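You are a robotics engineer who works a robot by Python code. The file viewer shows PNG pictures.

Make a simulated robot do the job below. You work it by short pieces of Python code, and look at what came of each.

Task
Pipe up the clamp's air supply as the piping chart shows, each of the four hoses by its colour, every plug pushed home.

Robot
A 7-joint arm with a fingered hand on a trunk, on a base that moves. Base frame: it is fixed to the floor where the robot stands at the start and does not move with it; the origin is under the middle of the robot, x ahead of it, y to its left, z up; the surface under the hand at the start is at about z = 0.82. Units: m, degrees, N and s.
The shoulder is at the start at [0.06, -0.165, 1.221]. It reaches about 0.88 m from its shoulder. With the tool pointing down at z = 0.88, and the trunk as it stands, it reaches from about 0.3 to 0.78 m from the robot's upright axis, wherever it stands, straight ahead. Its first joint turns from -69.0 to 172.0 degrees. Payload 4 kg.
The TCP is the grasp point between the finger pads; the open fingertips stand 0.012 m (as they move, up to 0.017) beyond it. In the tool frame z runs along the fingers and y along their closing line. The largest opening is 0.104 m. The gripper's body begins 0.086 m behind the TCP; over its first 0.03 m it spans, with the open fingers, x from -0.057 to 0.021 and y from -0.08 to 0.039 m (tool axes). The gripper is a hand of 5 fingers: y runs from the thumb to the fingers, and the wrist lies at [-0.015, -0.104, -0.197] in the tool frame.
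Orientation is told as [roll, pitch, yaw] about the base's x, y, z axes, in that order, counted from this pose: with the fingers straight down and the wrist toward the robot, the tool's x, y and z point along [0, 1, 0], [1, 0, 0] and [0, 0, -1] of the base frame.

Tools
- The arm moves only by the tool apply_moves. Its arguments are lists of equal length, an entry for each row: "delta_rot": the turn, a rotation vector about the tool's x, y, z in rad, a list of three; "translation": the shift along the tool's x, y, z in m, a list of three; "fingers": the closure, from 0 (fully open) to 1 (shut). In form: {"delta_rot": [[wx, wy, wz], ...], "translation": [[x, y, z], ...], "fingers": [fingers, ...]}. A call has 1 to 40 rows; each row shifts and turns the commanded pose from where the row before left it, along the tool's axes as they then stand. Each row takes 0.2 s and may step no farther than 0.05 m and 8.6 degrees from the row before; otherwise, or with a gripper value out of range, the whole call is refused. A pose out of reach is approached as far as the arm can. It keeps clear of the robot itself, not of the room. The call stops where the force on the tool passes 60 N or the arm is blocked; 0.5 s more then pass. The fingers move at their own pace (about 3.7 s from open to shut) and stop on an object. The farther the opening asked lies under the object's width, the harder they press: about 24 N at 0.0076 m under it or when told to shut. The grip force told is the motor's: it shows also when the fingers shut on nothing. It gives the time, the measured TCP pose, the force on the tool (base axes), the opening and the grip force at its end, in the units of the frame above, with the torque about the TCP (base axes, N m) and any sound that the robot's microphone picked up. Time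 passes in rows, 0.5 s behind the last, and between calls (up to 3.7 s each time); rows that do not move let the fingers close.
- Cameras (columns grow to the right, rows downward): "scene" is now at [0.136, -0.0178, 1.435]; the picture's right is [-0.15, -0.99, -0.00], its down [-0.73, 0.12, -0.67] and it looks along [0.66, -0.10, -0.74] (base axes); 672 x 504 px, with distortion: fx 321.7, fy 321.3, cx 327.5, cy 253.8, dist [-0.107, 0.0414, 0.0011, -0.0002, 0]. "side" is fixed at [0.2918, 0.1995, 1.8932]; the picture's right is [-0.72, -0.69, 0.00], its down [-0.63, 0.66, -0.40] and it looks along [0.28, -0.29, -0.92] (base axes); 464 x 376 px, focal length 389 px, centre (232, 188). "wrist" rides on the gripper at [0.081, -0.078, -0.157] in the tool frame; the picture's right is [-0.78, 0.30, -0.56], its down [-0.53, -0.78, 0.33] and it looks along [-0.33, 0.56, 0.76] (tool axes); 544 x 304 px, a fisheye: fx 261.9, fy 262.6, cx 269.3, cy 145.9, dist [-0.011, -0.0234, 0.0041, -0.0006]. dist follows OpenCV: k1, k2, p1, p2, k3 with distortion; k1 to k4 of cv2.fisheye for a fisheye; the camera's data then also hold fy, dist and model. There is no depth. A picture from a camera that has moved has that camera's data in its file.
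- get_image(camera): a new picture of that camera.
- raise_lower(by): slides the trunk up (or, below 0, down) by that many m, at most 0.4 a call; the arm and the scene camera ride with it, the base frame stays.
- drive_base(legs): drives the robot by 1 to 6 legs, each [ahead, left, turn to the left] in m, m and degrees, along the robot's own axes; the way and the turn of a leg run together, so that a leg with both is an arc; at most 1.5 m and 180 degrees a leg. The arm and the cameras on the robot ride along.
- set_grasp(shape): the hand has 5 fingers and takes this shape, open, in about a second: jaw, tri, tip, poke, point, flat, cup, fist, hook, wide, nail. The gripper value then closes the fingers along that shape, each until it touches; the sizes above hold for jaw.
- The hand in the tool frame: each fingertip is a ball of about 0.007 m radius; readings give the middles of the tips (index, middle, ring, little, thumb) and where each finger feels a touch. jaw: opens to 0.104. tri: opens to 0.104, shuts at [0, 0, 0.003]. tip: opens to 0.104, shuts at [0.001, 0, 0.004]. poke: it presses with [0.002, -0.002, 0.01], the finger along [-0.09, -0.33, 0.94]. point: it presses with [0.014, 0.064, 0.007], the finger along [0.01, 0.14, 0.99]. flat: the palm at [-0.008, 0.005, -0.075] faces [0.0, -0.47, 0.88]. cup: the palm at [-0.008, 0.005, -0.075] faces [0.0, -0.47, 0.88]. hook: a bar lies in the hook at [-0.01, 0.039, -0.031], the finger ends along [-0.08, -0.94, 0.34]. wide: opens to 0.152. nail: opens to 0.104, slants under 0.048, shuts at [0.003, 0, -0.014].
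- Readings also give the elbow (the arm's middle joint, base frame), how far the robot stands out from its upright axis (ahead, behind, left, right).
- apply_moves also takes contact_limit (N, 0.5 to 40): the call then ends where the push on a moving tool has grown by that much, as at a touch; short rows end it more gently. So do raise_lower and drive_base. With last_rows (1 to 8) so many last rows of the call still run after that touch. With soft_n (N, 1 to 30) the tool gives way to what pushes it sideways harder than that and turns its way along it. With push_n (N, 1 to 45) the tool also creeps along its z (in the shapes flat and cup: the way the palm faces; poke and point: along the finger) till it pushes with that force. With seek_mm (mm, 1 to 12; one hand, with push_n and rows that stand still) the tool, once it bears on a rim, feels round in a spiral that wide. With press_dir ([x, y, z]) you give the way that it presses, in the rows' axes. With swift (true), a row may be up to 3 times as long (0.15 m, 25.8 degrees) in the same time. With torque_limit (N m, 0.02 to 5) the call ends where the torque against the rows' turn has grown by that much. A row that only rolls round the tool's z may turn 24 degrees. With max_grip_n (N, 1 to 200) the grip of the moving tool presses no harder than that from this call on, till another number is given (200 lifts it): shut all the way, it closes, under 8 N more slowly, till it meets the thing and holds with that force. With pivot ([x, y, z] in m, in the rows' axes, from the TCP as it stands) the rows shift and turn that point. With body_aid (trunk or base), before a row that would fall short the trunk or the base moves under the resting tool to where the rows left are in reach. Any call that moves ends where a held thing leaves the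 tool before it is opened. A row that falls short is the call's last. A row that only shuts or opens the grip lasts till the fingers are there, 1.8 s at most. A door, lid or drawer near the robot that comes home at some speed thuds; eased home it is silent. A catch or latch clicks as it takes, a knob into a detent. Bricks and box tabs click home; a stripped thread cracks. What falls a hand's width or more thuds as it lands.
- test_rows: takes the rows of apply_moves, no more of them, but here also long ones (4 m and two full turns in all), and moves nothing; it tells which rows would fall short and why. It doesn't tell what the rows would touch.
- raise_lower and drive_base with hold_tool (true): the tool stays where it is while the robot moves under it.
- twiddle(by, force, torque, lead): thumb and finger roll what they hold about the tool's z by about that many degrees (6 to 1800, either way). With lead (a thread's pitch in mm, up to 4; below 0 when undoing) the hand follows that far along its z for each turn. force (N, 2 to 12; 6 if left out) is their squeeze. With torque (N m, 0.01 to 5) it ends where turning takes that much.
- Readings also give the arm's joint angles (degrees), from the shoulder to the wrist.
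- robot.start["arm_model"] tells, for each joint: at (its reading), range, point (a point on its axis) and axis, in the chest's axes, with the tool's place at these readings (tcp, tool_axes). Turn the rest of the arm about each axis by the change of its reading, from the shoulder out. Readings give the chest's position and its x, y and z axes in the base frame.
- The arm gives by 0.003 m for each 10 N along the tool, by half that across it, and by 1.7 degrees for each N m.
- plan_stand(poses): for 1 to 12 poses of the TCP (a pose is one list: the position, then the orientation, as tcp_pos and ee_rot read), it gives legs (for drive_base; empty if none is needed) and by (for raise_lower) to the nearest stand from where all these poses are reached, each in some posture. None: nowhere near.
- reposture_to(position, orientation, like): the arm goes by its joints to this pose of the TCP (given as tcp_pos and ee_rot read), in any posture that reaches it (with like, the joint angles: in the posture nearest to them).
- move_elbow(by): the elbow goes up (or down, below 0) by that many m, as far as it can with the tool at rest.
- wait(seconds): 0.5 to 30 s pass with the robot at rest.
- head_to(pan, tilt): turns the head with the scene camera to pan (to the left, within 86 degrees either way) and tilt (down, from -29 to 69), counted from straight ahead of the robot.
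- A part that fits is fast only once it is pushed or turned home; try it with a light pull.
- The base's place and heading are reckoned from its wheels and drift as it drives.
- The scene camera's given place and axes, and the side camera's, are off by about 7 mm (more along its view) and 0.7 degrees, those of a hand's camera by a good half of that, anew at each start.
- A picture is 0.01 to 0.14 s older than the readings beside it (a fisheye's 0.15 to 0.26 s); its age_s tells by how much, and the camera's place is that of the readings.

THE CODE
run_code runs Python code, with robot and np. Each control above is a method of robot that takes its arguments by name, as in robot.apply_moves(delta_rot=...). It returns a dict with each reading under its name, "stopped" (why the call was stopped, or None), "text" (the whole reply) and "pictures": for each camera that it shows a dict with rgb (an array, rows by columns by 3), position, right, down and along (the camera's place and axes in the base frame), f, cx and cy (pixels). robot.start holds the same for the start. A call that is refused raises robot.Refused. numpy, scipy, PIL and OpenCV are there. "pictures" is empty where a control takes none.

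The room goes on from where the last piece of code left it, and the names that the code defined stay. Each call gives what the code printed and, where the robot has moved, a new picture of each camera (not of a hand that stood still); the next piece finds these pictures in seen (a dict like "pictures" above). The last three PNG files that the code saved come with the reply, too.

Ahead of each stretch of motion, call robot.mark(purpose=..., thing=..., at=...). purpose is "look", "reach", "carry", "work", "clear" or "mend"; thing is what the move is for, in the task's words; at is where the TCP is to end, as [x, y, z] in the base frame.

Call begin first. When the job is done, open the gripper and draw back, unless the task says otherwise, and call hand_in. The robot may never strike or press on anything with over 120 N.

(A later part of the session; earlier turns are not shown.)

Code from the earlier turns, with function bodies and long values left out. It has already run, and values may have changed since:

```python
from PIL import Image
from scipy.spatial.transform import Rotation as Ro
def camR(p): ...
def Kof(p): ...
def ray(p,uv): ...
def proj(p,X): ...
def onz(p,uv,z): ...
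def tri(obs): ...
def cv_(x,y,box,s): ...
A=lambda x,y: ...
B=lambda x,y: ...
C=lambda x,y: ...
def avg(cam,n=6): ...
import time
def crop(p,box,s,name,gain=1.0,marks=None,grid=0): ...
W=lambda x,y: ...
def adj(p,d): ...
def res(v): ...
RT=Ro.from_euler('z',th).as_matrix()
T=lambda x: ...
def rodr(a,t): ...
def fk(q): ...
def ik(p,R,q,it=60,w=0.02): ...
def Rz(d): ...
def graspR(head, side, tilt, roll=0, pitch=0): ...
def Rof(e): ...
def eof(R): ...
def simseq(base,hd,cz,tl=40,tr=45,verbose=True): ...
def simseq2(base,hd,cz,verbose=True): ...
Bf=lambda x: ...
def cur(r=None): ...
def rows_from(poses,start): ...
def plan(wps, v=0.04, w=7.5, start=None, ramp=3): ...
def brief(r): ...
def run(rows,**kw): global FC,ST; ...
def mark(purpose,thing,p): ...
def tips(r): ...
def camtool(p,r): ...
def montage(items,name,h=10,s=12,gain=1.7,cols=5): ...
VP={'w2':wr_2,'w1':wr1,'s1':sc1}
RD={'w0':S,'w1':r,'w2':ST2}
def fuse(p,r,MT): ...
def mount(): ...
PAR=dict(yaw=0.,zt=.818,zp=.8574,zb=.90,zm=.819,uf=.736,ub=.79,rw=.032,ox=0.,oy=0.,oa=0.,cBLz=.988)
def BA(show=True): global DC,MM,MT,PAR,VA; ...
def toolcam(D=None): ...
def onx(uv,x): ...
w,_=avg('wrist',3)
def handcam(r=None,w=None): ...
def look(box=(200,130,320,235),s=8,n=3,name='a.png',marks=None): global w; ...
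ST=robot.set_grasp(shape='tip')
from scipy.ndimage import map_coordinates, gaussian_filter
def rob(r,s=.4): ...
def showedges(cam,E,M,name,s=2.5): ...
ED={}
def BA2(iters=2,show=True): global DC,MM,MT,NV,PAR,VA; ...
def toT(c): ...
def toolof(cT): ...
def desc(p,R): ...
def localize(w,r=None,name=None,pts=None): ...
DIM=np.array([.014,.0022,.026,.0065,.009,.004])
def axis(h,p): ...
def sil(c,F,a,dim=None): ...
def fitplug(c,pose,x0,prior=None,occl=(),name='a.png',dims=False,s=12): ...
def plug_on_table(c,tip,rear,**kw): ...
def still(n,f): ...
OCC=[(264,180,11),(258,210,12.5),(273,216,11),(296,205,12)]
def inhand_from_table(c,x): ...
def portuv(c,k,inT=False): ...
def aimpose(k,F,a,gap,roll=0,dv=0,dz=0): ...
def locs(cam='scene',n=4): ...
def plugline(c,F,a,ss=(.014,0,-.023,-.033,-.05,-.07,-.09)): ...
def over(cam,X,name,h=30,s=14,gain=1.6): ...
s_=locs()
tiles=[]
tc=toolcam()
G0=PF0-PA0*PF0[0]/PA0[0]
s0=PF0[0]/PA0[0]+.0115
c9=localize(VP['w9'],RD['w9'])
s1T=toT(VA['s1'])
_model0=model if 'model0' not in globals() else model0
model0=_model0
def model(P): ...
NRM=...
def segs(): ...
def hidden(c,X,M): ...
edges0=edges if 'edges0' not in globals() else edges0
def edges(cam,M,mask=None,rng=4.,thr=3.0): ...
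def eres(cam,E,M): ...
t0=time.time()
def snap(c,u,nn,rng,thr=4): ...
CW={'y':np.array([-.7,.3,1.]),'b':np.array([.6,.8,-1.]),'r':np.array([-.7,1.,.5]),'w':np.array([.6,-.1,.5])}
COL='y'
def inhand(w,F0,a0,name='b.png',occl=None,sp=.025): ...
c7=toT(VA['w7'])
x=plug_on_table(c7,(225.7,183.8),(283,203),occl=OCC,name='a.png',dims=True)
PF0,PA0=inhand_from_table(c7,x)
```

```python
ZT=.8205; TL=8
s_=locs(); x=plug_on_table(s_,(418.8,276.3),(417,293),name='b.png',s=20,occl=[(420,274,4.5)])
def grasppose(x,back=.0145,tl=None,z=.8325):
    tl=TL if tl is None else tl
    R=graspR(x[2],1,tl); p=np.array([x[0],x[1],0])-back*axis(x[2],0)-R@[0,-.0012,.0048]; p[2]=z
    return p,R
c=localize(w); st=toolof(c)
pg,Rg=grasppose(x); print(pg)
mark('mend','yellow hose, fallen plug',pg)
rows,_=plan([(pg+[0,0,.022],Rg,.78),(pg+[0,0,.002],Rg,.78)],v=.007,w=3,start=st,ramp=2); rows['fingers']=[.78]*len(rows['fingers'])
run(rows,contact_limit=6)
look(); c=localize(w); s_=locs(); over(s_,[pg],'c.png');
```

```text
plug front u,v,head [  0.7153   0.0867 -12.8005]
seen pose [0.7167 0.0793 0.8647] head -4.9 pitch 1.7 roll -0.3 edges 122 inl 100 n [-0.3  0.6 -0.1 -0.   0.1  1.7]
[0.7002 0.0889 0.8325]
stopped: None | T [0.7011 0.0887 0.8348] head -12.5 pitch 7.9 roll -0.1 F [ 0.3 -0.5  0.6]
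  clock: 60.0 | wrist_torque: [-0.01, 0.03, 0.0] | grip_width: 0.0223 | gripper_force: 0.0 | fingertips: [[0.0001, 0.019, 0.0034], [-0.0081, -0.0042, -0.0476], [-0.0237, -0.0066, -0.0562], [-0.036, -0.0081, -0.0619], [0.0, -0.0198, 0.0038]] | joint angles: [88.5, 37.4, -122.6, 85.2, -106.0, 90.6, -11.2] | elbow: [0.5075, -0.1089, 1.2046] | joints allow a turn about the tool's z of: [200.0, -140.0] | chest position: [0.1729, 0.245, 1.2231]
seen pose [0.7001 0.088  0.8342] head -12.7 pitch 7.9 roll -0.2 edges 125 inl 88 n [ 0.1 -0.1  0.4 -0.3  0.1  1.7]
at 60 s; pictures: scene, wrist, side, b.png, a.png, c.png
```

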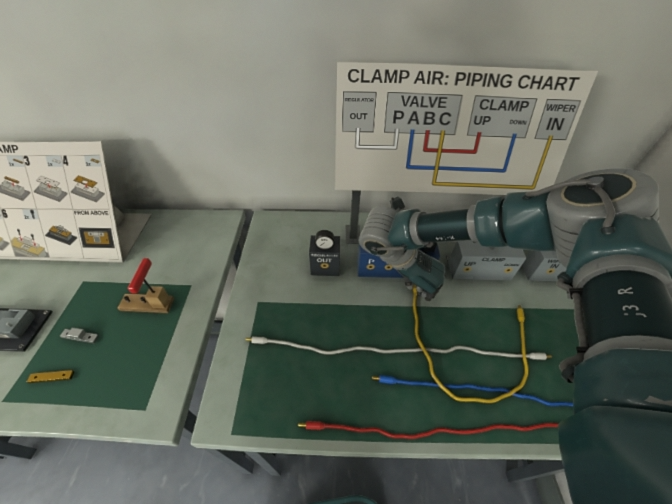

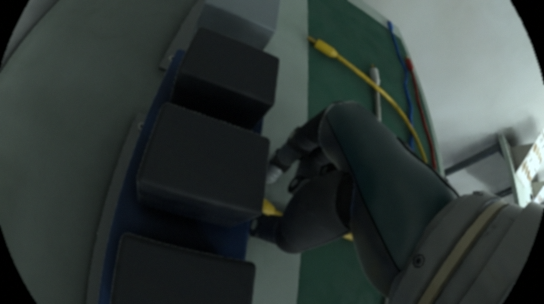

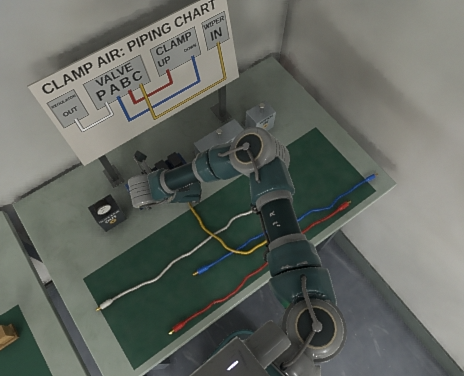

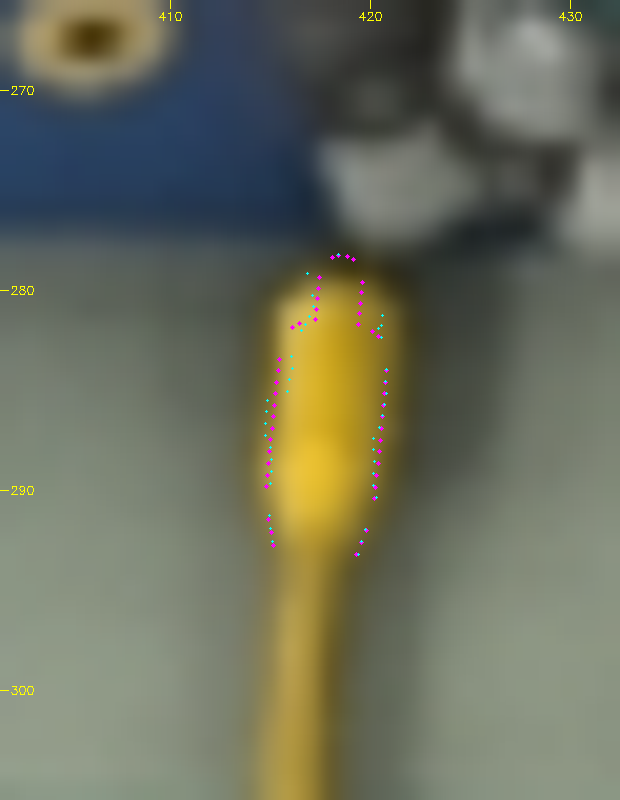

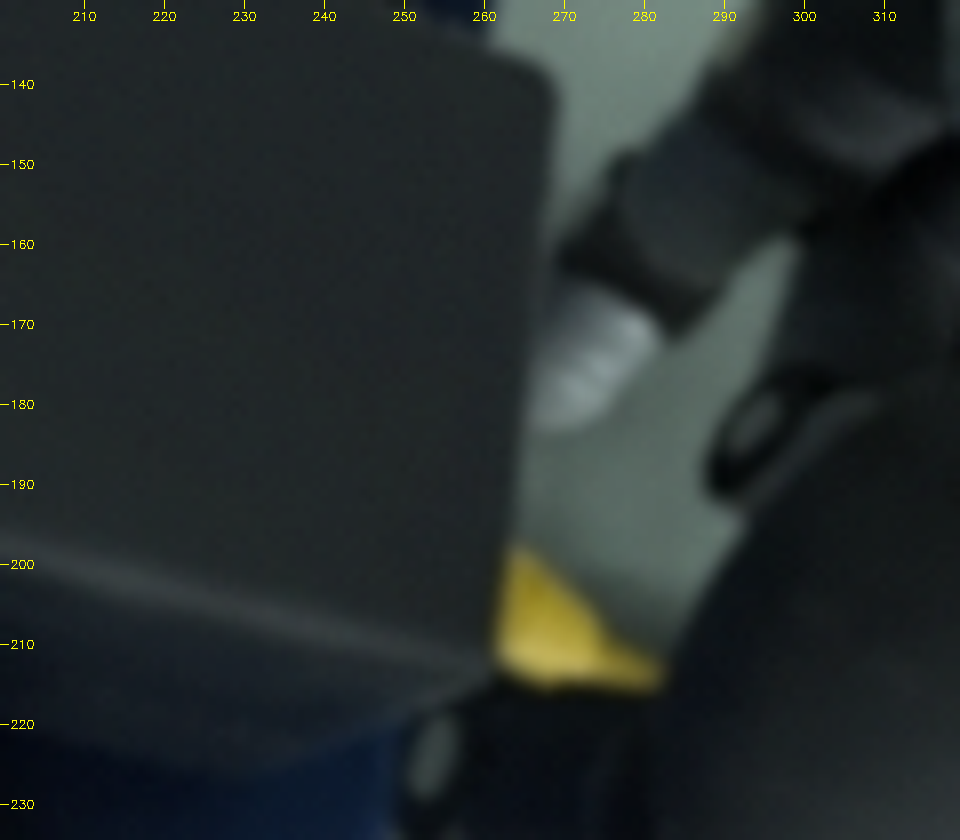

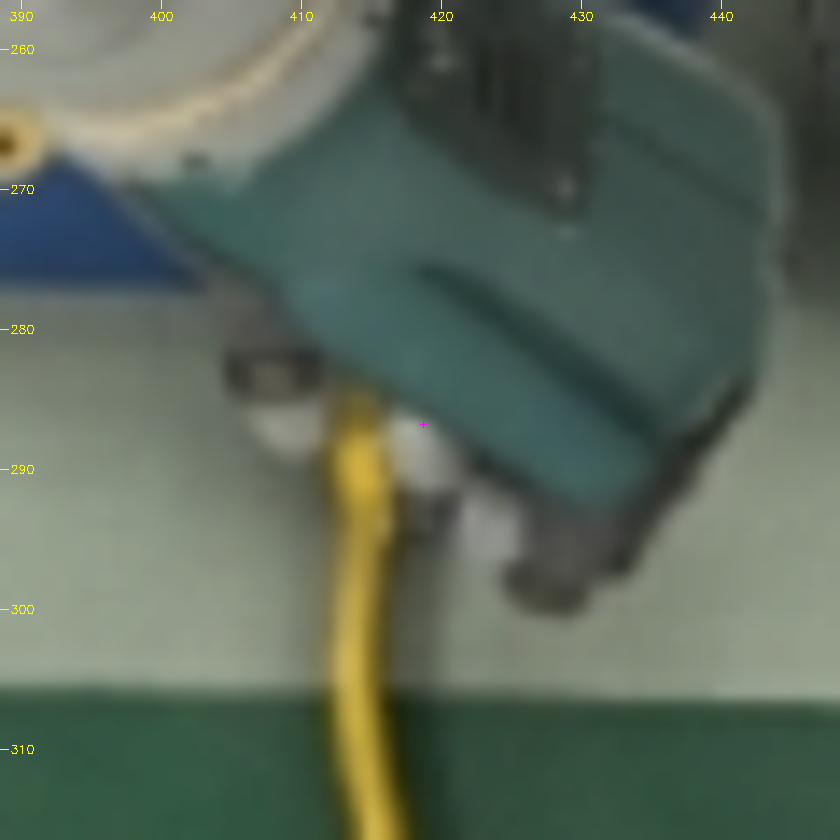

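```python
z=ZT+DIM[3]
print(onz(c,(264.2,197.8),z+.003),onz(c,(275.5,209),z+.002),onz(s_,(414.4,289.3),z),onz(s_,(413.9,303),z-.002),onz(s_,(414.3,285),z))
for F,h in (([.7205,.0945,z],-9),):
    u,_=sil(c,np.array(F),axis(h,0)); crop(c,(235,175,300,235),12,'a.png',1.6,u,10)
    u,_=sil(s_,np.array(F),axis(h,0)); crop(s_,(400,272,430,310),20,'b.png',1.6,u,10)
```

```text
[0.6983 0.0897 0.8297] [0.6872 0.0961 0.8287] [0.697  0.0984 0.8267] [0.6604 0.1042 0.8247] [0.7094 0.0968 0.8267]
at 60 s; pictures: a.png, b.png
```

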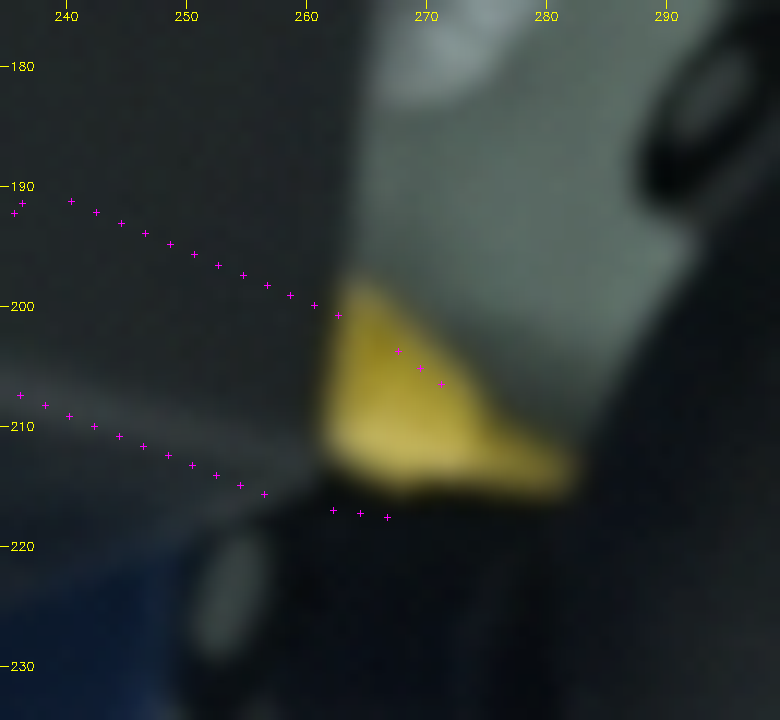

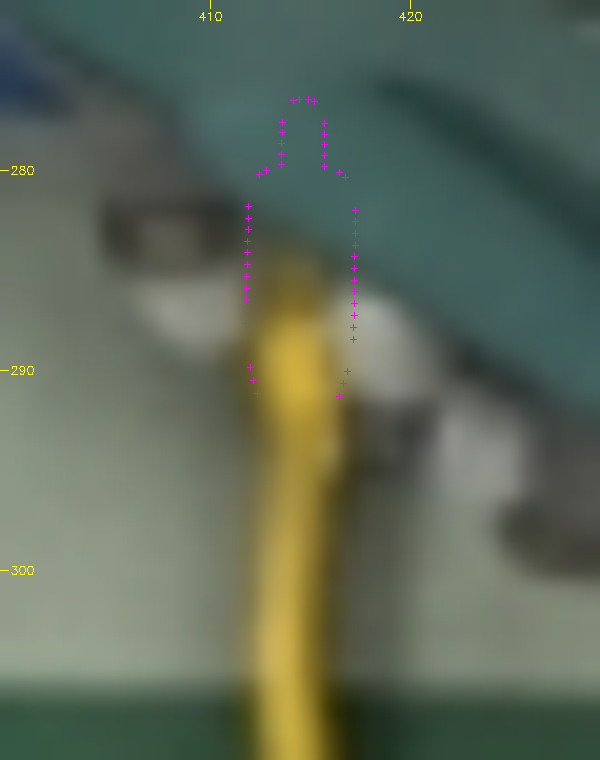

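```python
def down_and_close(c,x,back=.0145,thing='',purpose='reach',grip=20,op=.82,v=.004):
    pg,Rg=grasppose(x,back); st=toolof(c); mark(purpose,thing,pg)
    wps=[]
    if st[0][2]>.85: wps.append((pg+[0,0,.013],Rg,op))
    wps+=[(pg+[0,0,.0012],Rg,op)]
    rows,_=plan(wps,v=v,w=3,start=st,ramp=2)
    dn=(Rg.T@[0,0,-.001]).tolist()
    for i in range(4): rows['translation'].append(dn); rows['delta_rot'].append([0,0,0]); rows['fingers'].append(op)
    r=run(rows,contact_limit=5)
    if r['tcp_pos'][2]<.8342: run(still(1,1.),max_grip_n=grip)
    else: print('STOPPED HIGH, not closing')
x=[.721,.093,-9]
down_and_close(c,x,thing='yellow hose, fallen plug',purpose='mend')
look(); c=localize(w)
```

```text
stopped: stopped in row 8: the force on the tool changed by as much as was asked; the commanded pose now lies on the row's line, as far along as the tool got | T [0.7069 0.0954 0.8324] head -9.2 pitch 8.0 roll 0.1 F [-0.3 -0.1  0.1]
  clock: 62.4 | wrist_torque: [-0.03, 0.0, 0.03] | grip_width: 0.0204 | gripper_force: 0.1 | fingertips: [[0.0004, 0.0175, 0.0034], [-0.0081, -0.0042, -0.0476], [-0.0237, -0.0066, -0.0562], [-0.036, -0.0081, -0.0619], [0.0002, -0.0174, 0.0023]] | joint angles: [88.5, 36.8, -122.8, 85.2, -107.5, 89.5, -13.2] | elbow: [0.5139, -0.1043, 1.2056] | joints allow a turn about the tool's z of: [200.0, -140.0] | chest position: [0.1728, 0.2449, 1.2231] | stopped in row 8: the force on the tool changed by as much as was asked; the commanded pose now lies on the row's line, as far along as the tool got
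stopped: None | T [0.7069 0.0949 0.8324] head -9.2 pitch 8.0 roll 0.1 F [0.5 0.6 1.5]
  clock: 63.7 | mean force: [-0.01, 0.08, 1.57] | wrist_torque: [0.05, 0.01, -0.01] | grip_width: 0.0059 | gripper_force: 20.2 | fingertips: [[0.0019, 0.0098, 0.0043], [-0.0083, -0.0036, -0.0519], [-0.024, -0.0068, -0.0603], [-0.0362, -0.0067, -0.0655], [-0.0006, -0.0111, 0.003]] | touch: [[0.0019, 0.0058, 0.0055], -, -, -, [-0.0009, -0.0062, 0.0043]] | joint angles: [88.5, 36.9, -122.8, 85.4, -107.6, 89.5, -13.1] | elbow: [0.5133, -0.1085, 1.2038] | joints allow a turn about the tool's z of: [200.0, -140.0] | chest position: [0.1727, 0.245, 1.2231]
seen pose [0.7054 0.0957 0.8328] head -9.3 pitch 8.1 roll 0.0 edges 128 inl 105 n [ 0.4  0.6 -0.6  0.5 -0.2  0.9]
at 64 s; pictures: scene, wrist, side, a.png
```

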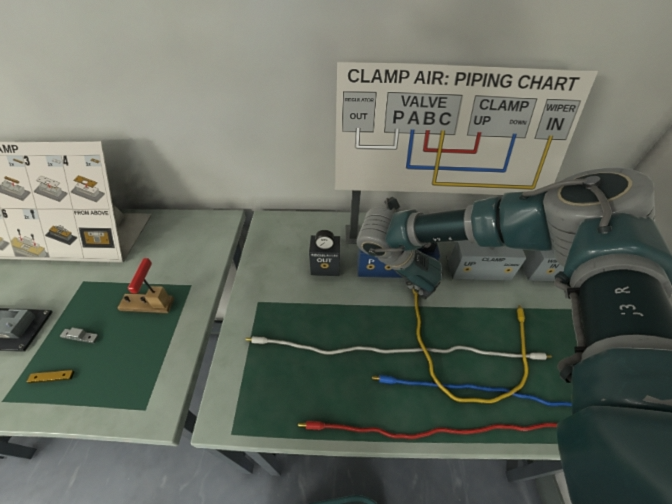

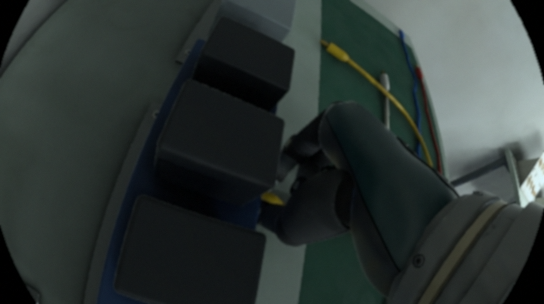

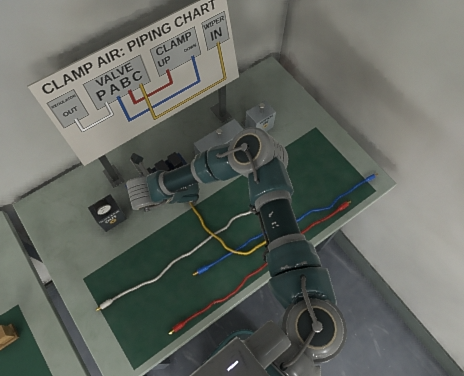

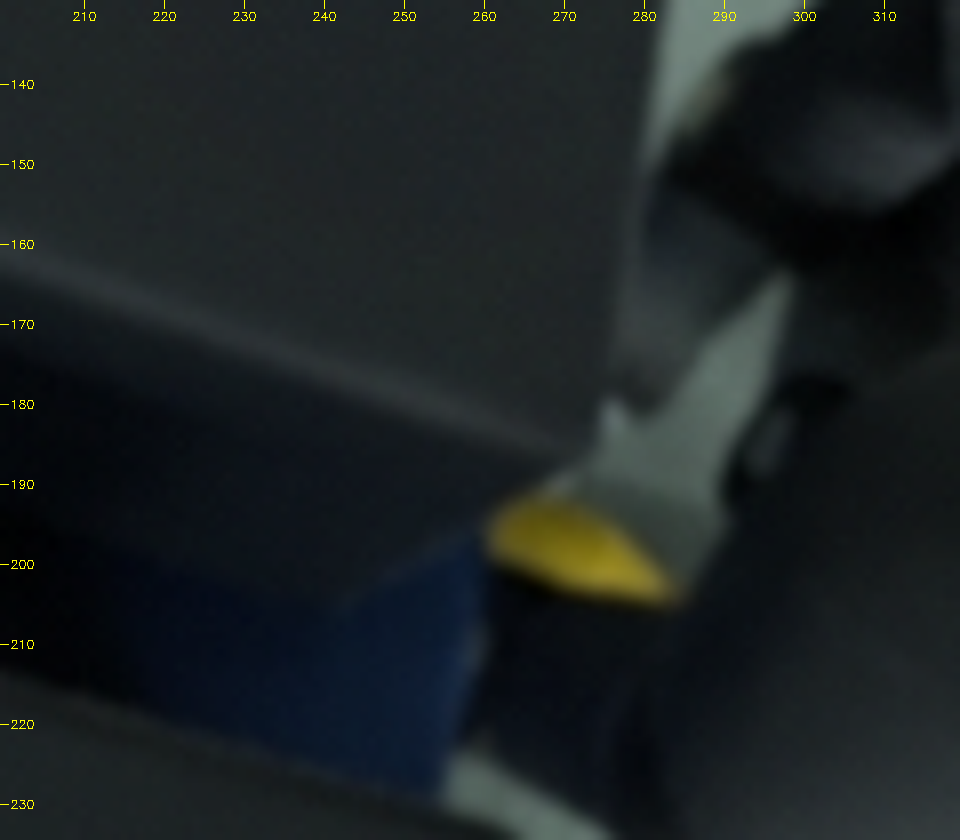

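```python
p,R=toolof(c); p[2]=.8325
PA0=R.T@axis(-9,0); G=np.array([0,-.0013,(p[2]-ZT-DIM[3])/np.cos(np.radians(8))]); PF0=G+.0148*PA0; print(PF0,PA0)
tg,Rg=aimpose('C',PF0,PA0,.014)
rows,_=plan([(p+[-.005,-.002,.014],R,1.),(tg,Rg,1.)],v=.012,w=4,start=(p,R),ramp=2)
mark('mend','yellow hose, plug to valve C',tg); run(rows)
look((190,130,320,240),7); c=localize(w); PF,PA=inhand(w,PF0,PA0)
def err(k): e=(plugline(c,PF,PA)[0]-T(MM[k]))*1000; a=toolof(c)[1]@PA; print('tip-port mm',e.round(2),'plug head %.1f pitch %.1f'%(np.degrees(a[1]),np.degrees(a[2]))); return e
err('C'); s_=locs(); over(s_,plugline(c,PF,PA),'c.png');
```

```text
[ 0.0147 -0.0014  0.0079] [ 0.9901 -0.0043  0.1405]
stopped: None | T [0.6953 0.0732 0.8634] head -0.6 pitch 8.0 roll 0.3 F [-0.2  0.5 -0.4]
  clock: 65.2 | wrist_torque: [0.02, 0.0, 0.0] | grip_width: 0.0051 | gripper_force: 20.3 | fingertips: [[0.0019, 0.0098, 0.0043], [-0.0078, -0.0015, -0.058], [-0.0248, -0.0051, -0.0653], [-0.0371, -0.0051, -0.0706], [-0.0001, -0.0099, 0.0038]] | touch: [[0.0009, 0.0067, 0.0043], -, -, -, [-0.001, -0.0053, 0.0037]] | joint angles: [94.0, 44.0, -124.7, 96.1, -112.7, 89.1, -18.1] | elbow: [0.4879, -0.1368, 1.2295] | joints allow a turn about the tool's z of: [210.0, -120.0] | chest position: [0.1716, 0.2456, 1.224]
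seen pose [0.6937 0.0739 0.863 ] head -0.6 pitch 8.0 roll 0.2 edges 189 inl 151 n [0.1 1.1 0.1 0.1 1.4 0.7]
shift mm [-0.37  0.15 -0.1 ] pitch/yaw deg [ 0.2 -1.7] front [ 0.0143 -0.0017  0.0077] axis [ 0.99   -0.0345  0.1366] tip [ 0.0281 -0.0021  0.0096]
tip-port mm [-13.53  -1.01  -1.63] plug head 1.4 pitch 0.2
at 66 s; pictures: scene, wrist, side, a.png, b.png, c.png
```

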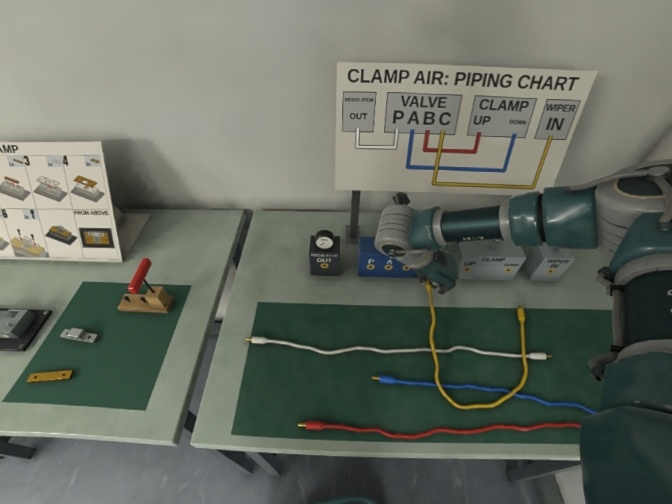

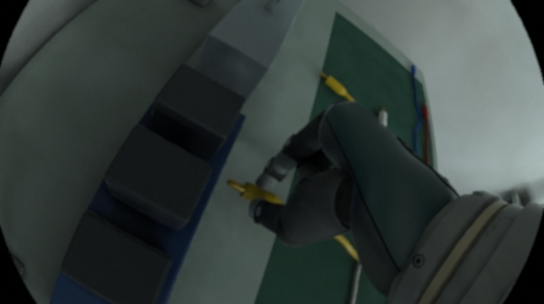

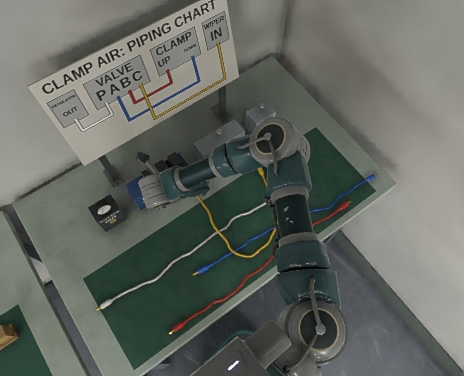

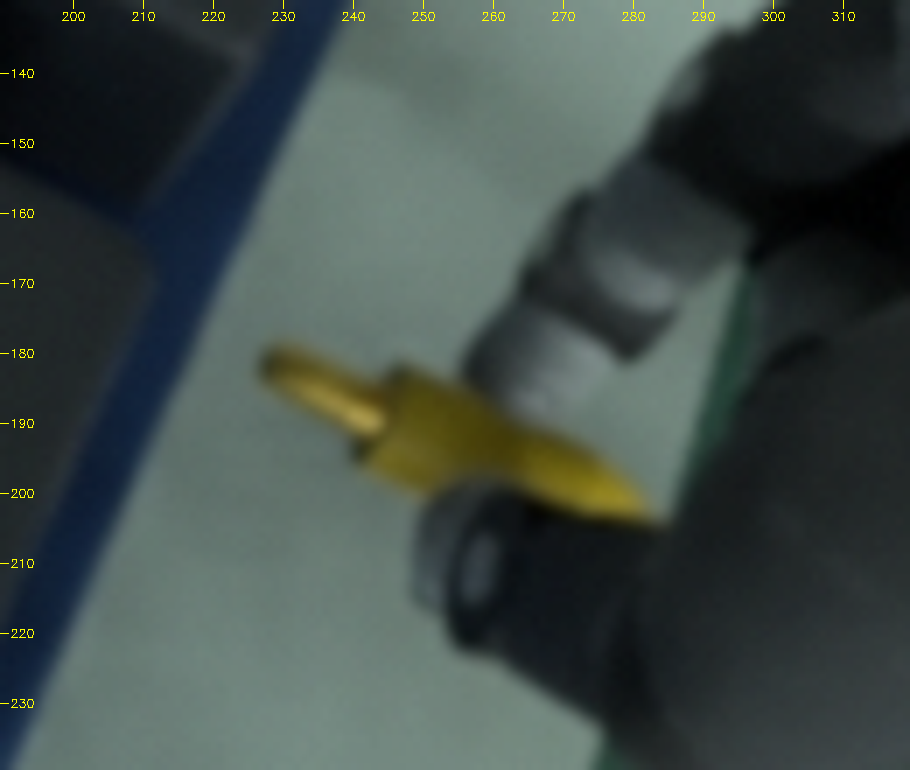

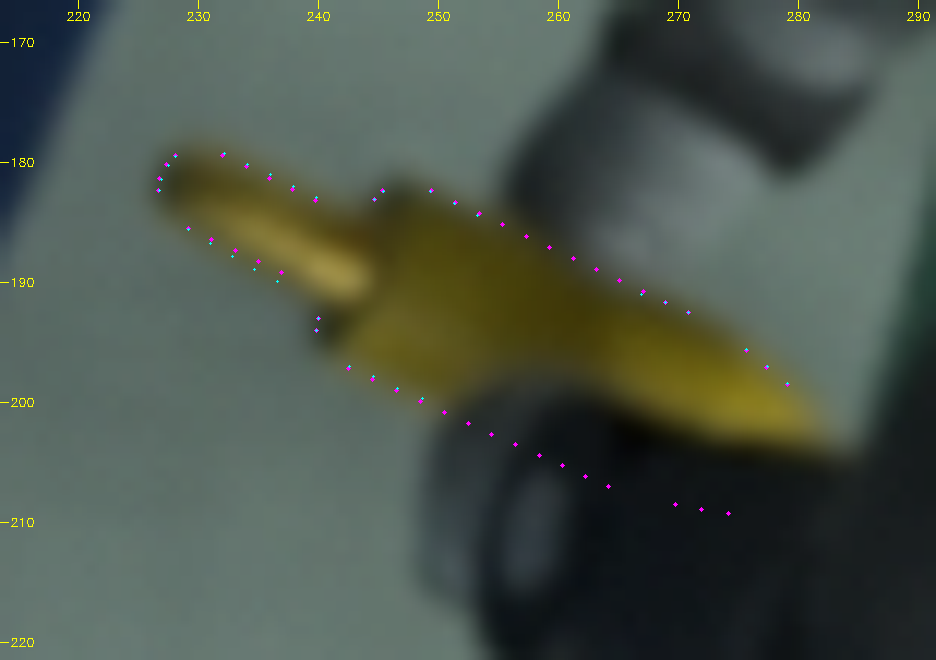

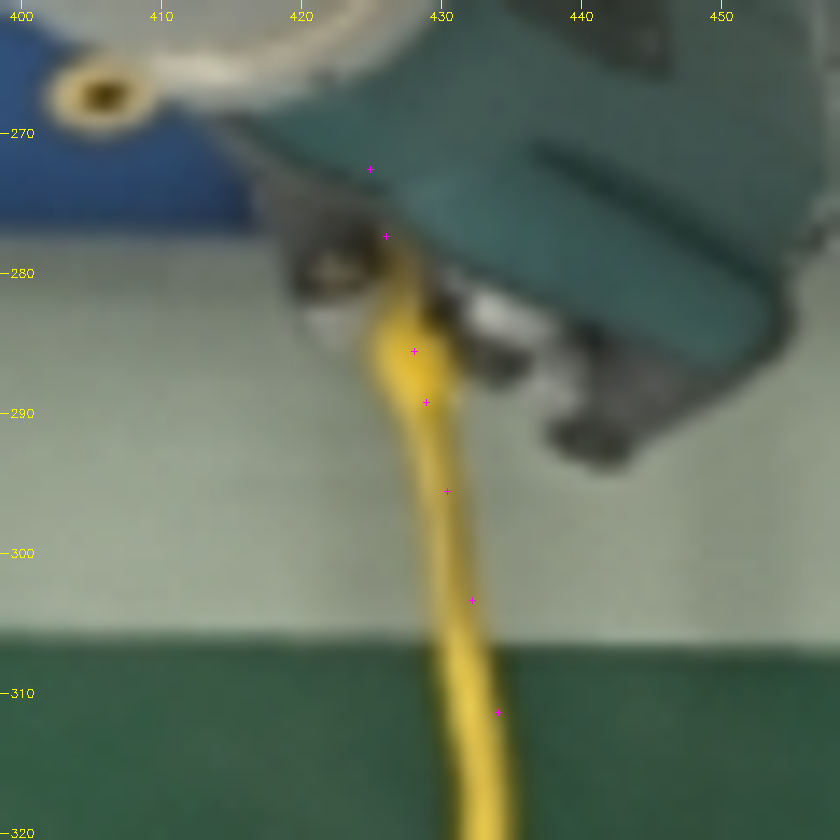

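```python
def feed(k,thing,dv=0,dz=0,lim=4,roll=0,depth=.014):
    st=toolof(c)
    p1,Rg=aimpose(k,PF,PA,.005,roll,dv,dz); p2,_=aimpose(k,PF,PA,-depth,roll,dv,dz)
    rows,_=plan([(p1,Rg,1.),(p2,Rg,1.)],v=.003,w=1.5,start=st,ramp=1); print('rows',len(rows['fingers']))
    mark('work',thing,p2); run(rows,contact_limit=lim)
def check(k):
    global c,s_
    look((190,130,320,240),7); c=localize(w); e=err(k); s_=locs(); over(s_,plugline(c,PF,PA),'c.png'); return e
feed('C','yellow hose, plug into valve C',dz=-.0004); check('C')
```

```text
rows 10
stopped: stopped in row 9: the force on the tool changed by as much as was asked; the commanded pose now lies on the row's line, as far along as the tool got | T [0.7122 0.0768 0.8657] head -1.6 pitch 7.9 roll -0.0 F [3.  0.4 0. ]
  clock: 68.0 | wrist_torque: [0.01, -0.02, -0.01] | grip_width: 0.0051 | gripper_force: 19.7 | fingertips: [[0.0019, 0.0098, 0.0043], [-0.0078, -0.0015, -0.058], [-0.0248, -0.0051, -0.0653], [-0.0371, -0.0051, -0.0706], [0.0018, -0.0108, 0.0029]] | touch: [[0.0021, 0.0062, 0.0045], -, -, -, [0.002, -0.0057, 0.0035]] | joint angles: [93.3, 41.8, -123.8, 91.3, -111.4, 89.3, -20.0] | elbow: [0.4964, -0.1305, 1.2264] | joints allow a turn about the tool's z of: [210.0, -120.0] | chest position: [0.1728, 0.2451, 1.2229] | stopped in row 9: the force on the tool changed by as much as was asked; the commanded pose now lies on the row's line, as far along as the tool got
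seen pose [0.7124 0.0771 0.8651] head -1.6 pitch 8.0 roll -0.1 edges 171 inl 135 n [-0.1  0.5  0.   0.7 -0.2  0.8]
tip-port mm [5.18 1.6  0.44] plug head 0.4 pitch 0.2
at 68 s; pictures: scene, wrist, side, a.png, c.png
```

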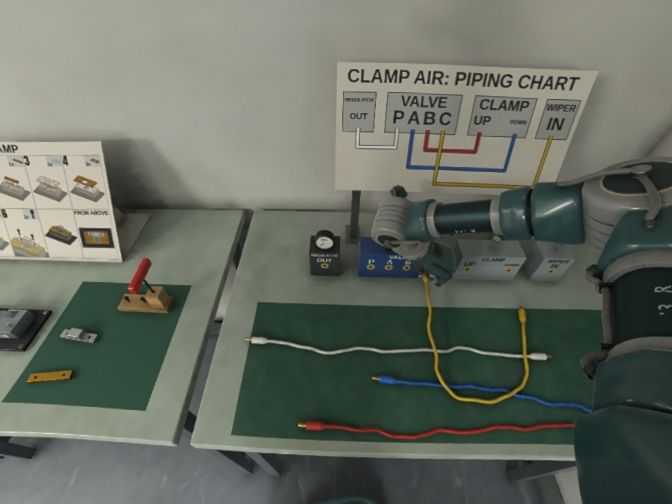

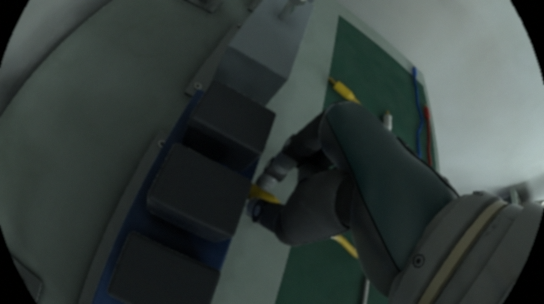

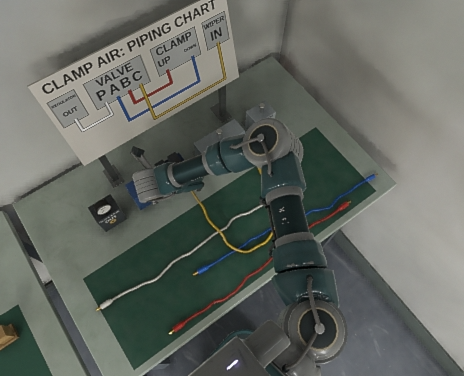

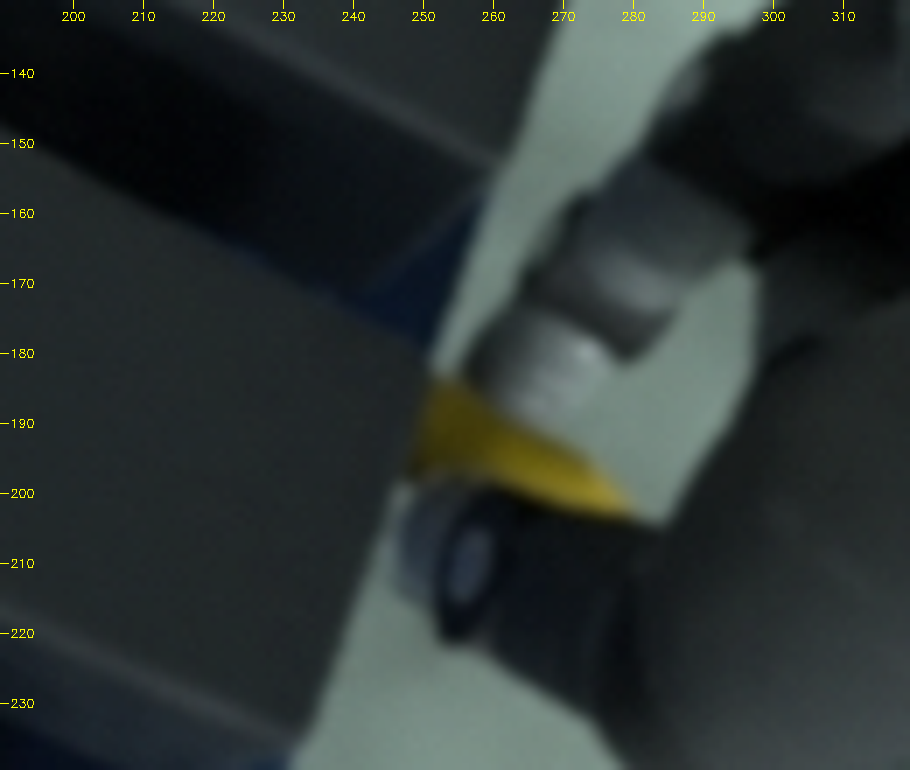

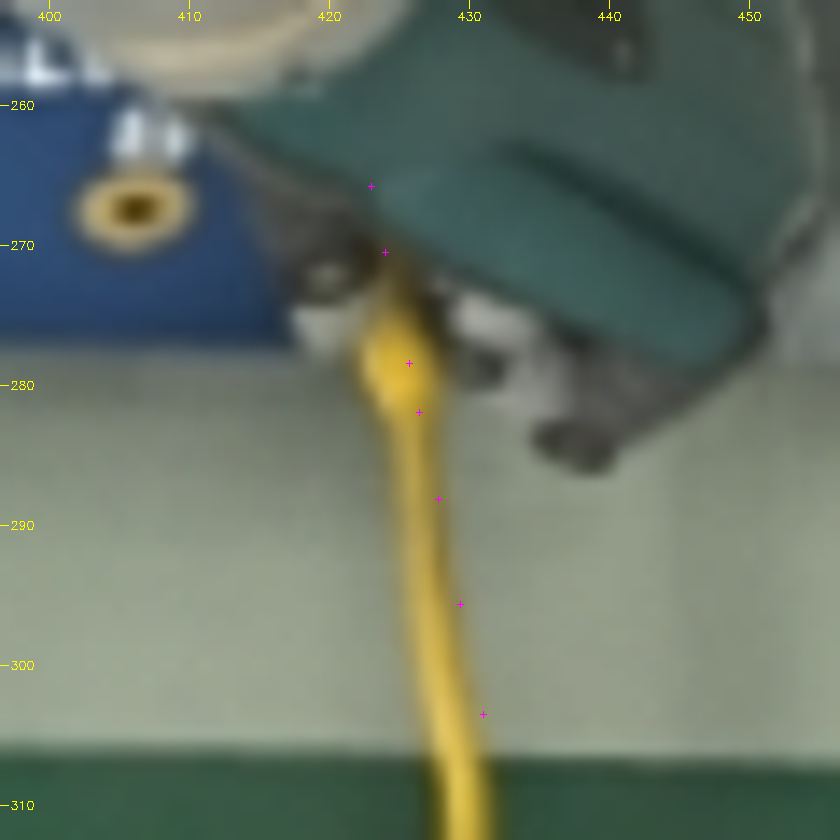

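```python
def push(d,lim,side=(0,0),step=.002,**kw):
    p,R=toolof(c); nrm=axis(np.degrees(PAR['yaw']),0); n=int(np.ceil(abs(d)/step))
    poses=[(p+nrm*d*(i+1)/n+np.array([0,*side])*min(1,(i+1)/2),R) for i in range(n)]
    dr,tr=rows_from(poses,(p,R)); return run(dict(delta_rot=dr,translation=tr,fingers=[1.]*n),contact_limit=lim,**kw)
push(.012,16,side=(-.001,0),max_grip_n=24); check('C')
```

```text
stopped: None | T [0.7172 0.0749 0.8666] head -1.7 pitch 7.5 roll -0.3 F [-13.7   1.1   2. ]
  clock: 69.7 | wrist_torque: [-0.01, 0.01, -0.03] | grip_width: 0.0044 | gripper_force: 24.2 | fingertips: [[0.0016, 0.0087, 0.0039], [-0.008, -0.0028, -0.0579], [-0.0248, -0.0051, -0.0653], [-0.0371, -0.0051, -0.0706], [-0.0019, -0.0116, 0.0028]] | touch: [[0.0009, 0.0055, 0.005], -, -, -, [-0.0023, -0.0067, 0.0041]] | joint angles: [92.9, 41.1, -123.5, 88.6, -110.6, 88.9, -22.2] | elbow: [0.498, -0.1273, 1.2267] | joints allow a turn about the tool's z of: [210.0, -120.0] | chest position: [0.169, 0.2456, 1.2225]
seen pose [0.7167 0.0745 0.8657] head -1.8 pitch 7.5 roll -0.3 edges 160 inl 128 n [-0.1 -0.6  0.1 -0.  -1.1  1.2]
tip-port mm [ 9.47 -1.13  0.81] plug head 0.2 pitch -0.3
at 70 s; pictures: scene, wrist, side, a.png, c.png
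```

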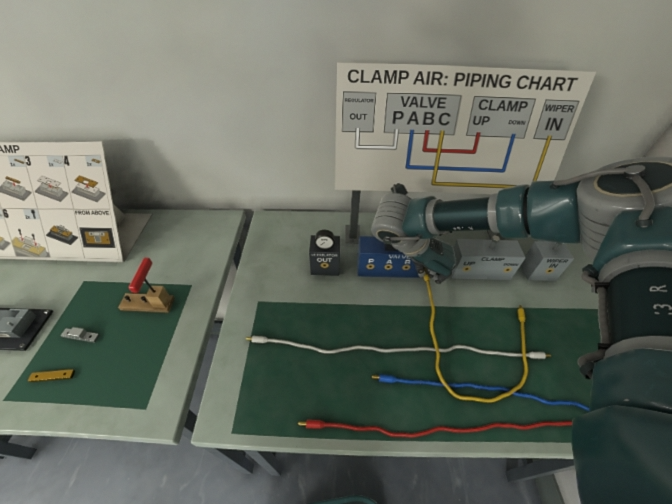

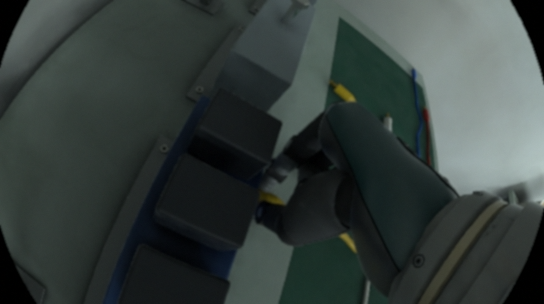

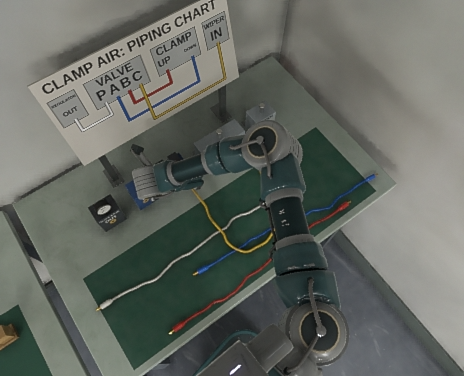

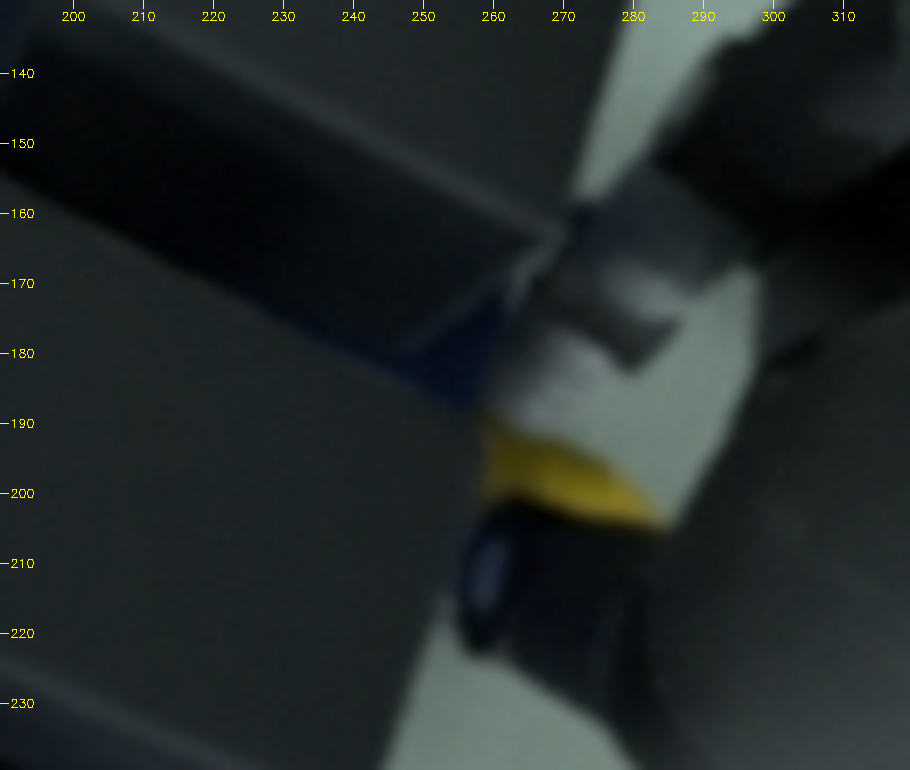

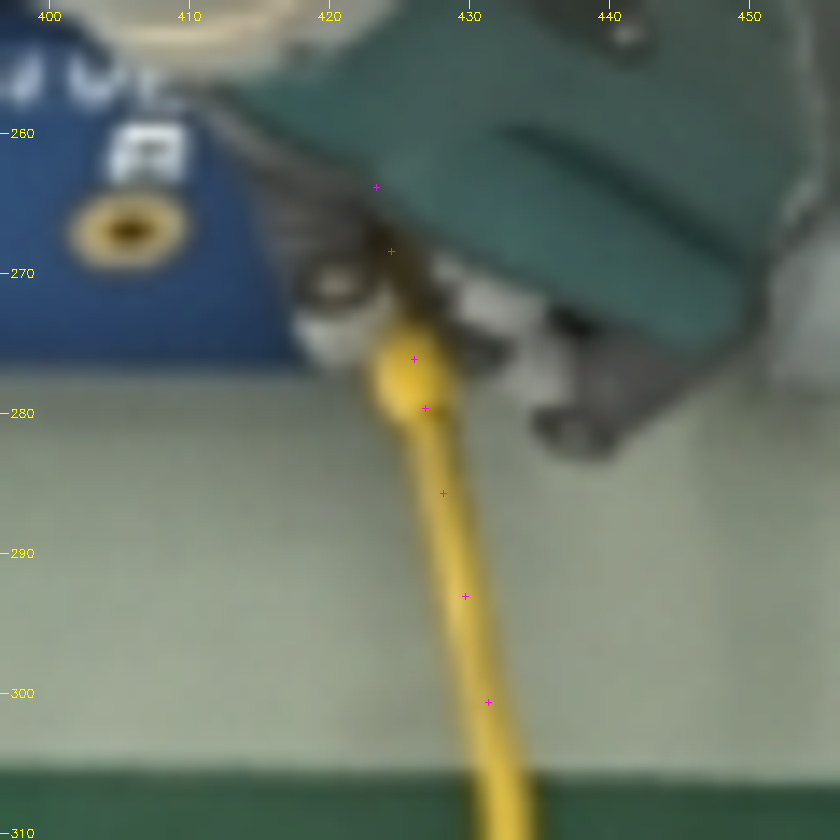

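```python
push(.005,12,side=(.0007,.0003),step=.001); check('C')
```

```text
stopped: None | T [0.7246 0.0747 0.8658] head -1.8 pitch 7.4 roll 0.0 F [-13.1   0.    3. ]
  clock: 71.1 | wrist_torque: [0.03, 0.06, -0.11] | grip_width: 0.0043 | gripper_force: 24.3 | fingertips: [[0.001, 0.0099, 0.003], [-0.008, -0.0028, -0.0579], [-0.0248, -0.0051, -0.0653], [-0.0371, -0.0051, -0.0706], [-0.0039, -0.0101, 0.0025]] | touch: [[0.0003, 0.0058, 0.0052], -, -, -, [-0.0031, -0.0067, 0.0039]] | joint angles: [92.7, 40.5, -123.3, 87.3, -110.4, 88.8, -23.0] | elbow: [0.5013, -0.1236, 1.2282] | joints allow a turn about the tool's z of: [210.0, -120.0] | chest position: [0.1705, 0.2456, 1.2229] | heard: snap
seen pose [0.7214 0.0752 0.8663] head -1.9 pitch 7.3 roll -0.2 edges 159 inl 126 n [ 2.2  1.3 -0.   1.3  1.5  0.9]
tip-port mm [14.12 -0.42  1.25] plug head 0.1 pitch -0.5
at 71 s; pictures: scene, wrist, side, a.png, c.png
```

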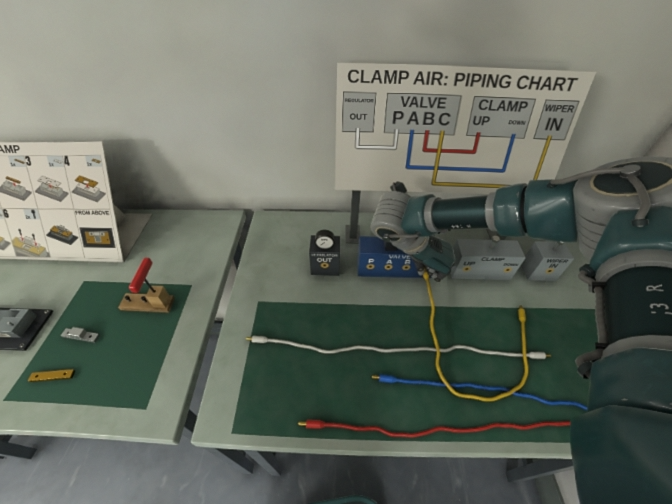

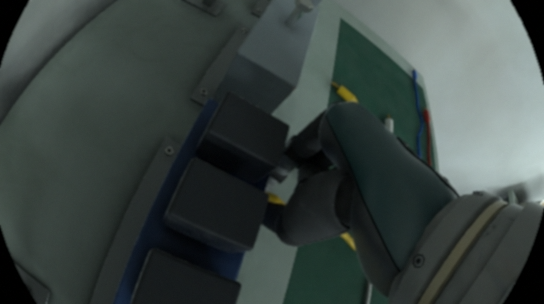

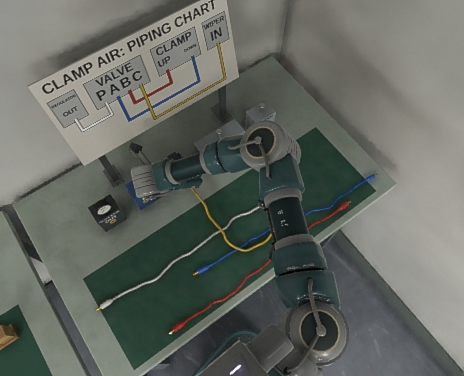

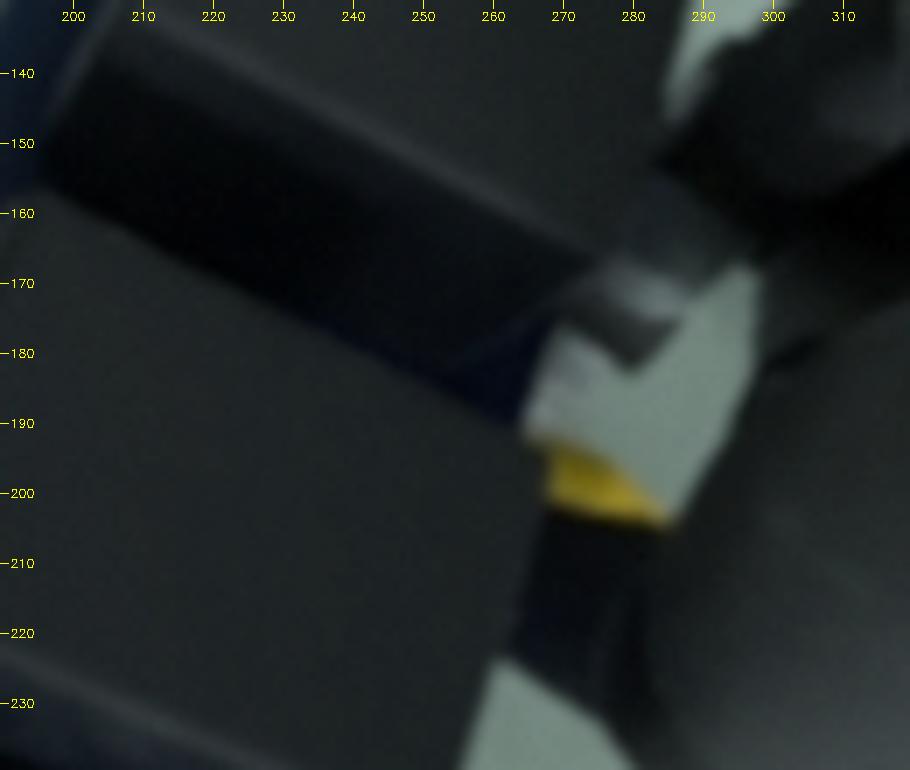

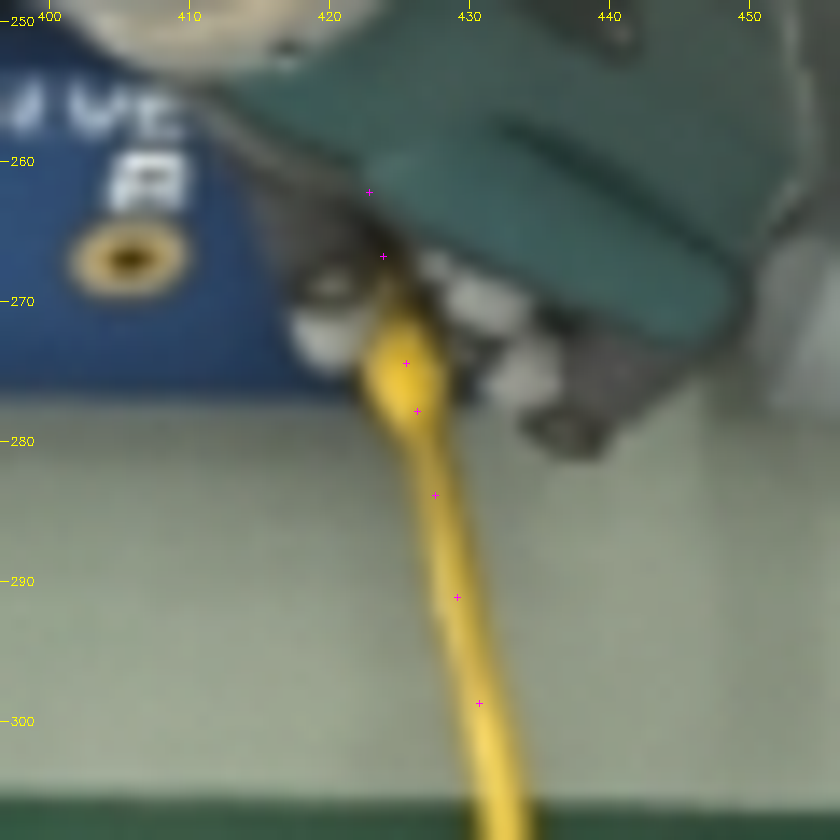

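```python
push(.0035,10,side=(.0003,.0004),step=.0012); check('C')
```

```text
stopped: None | T [0.7255 0.0751 0.8672] head -2.0 pitch 7.4 roll -0.2 F [-15.8  -0.5   3. ]
  clock: 72.2 | wrist_torque: [0.02, 0.04, -0.14] | grip_width: 0.0044 | gripper_force: 24.5 | fingertips: [[0.001, 0.0099, 0.003], [-0.008, -0.0028, -0.0579], [-0.0248, -0.0051, -0.0653], [-0.0371, -0.0051, -0.0706], [-0.0045, -0.0101, 0.002]] | touch: [[0.0001, 0.005, 0.0052], -, -, -, [-0.0037, -0.0044, 0.0039]] | joint angles: [92.6, 40.1, -123.1, 86.4, -110.1, 88.8, -23.4] | elbow: [0.5001, -0.1194, 1.2222] | joints allow a turn about the tool's z of: [210.0, -120.0] | chest position: [0.1681, 0.2455, 1.2238]
seen pose [0.7252 0.0751 0.8668] head -2.0 pitch 7.4 roll -0.3 edges 165 inl 143 n [-0.  -0.1  0.3  0.   0.4  1.6]
tip-port mm [17.98 -0.66  1.82] plug head -0.1 pitch -0.4
at 72 s; pictures: scene, wrist, side, a.png, c.png
```

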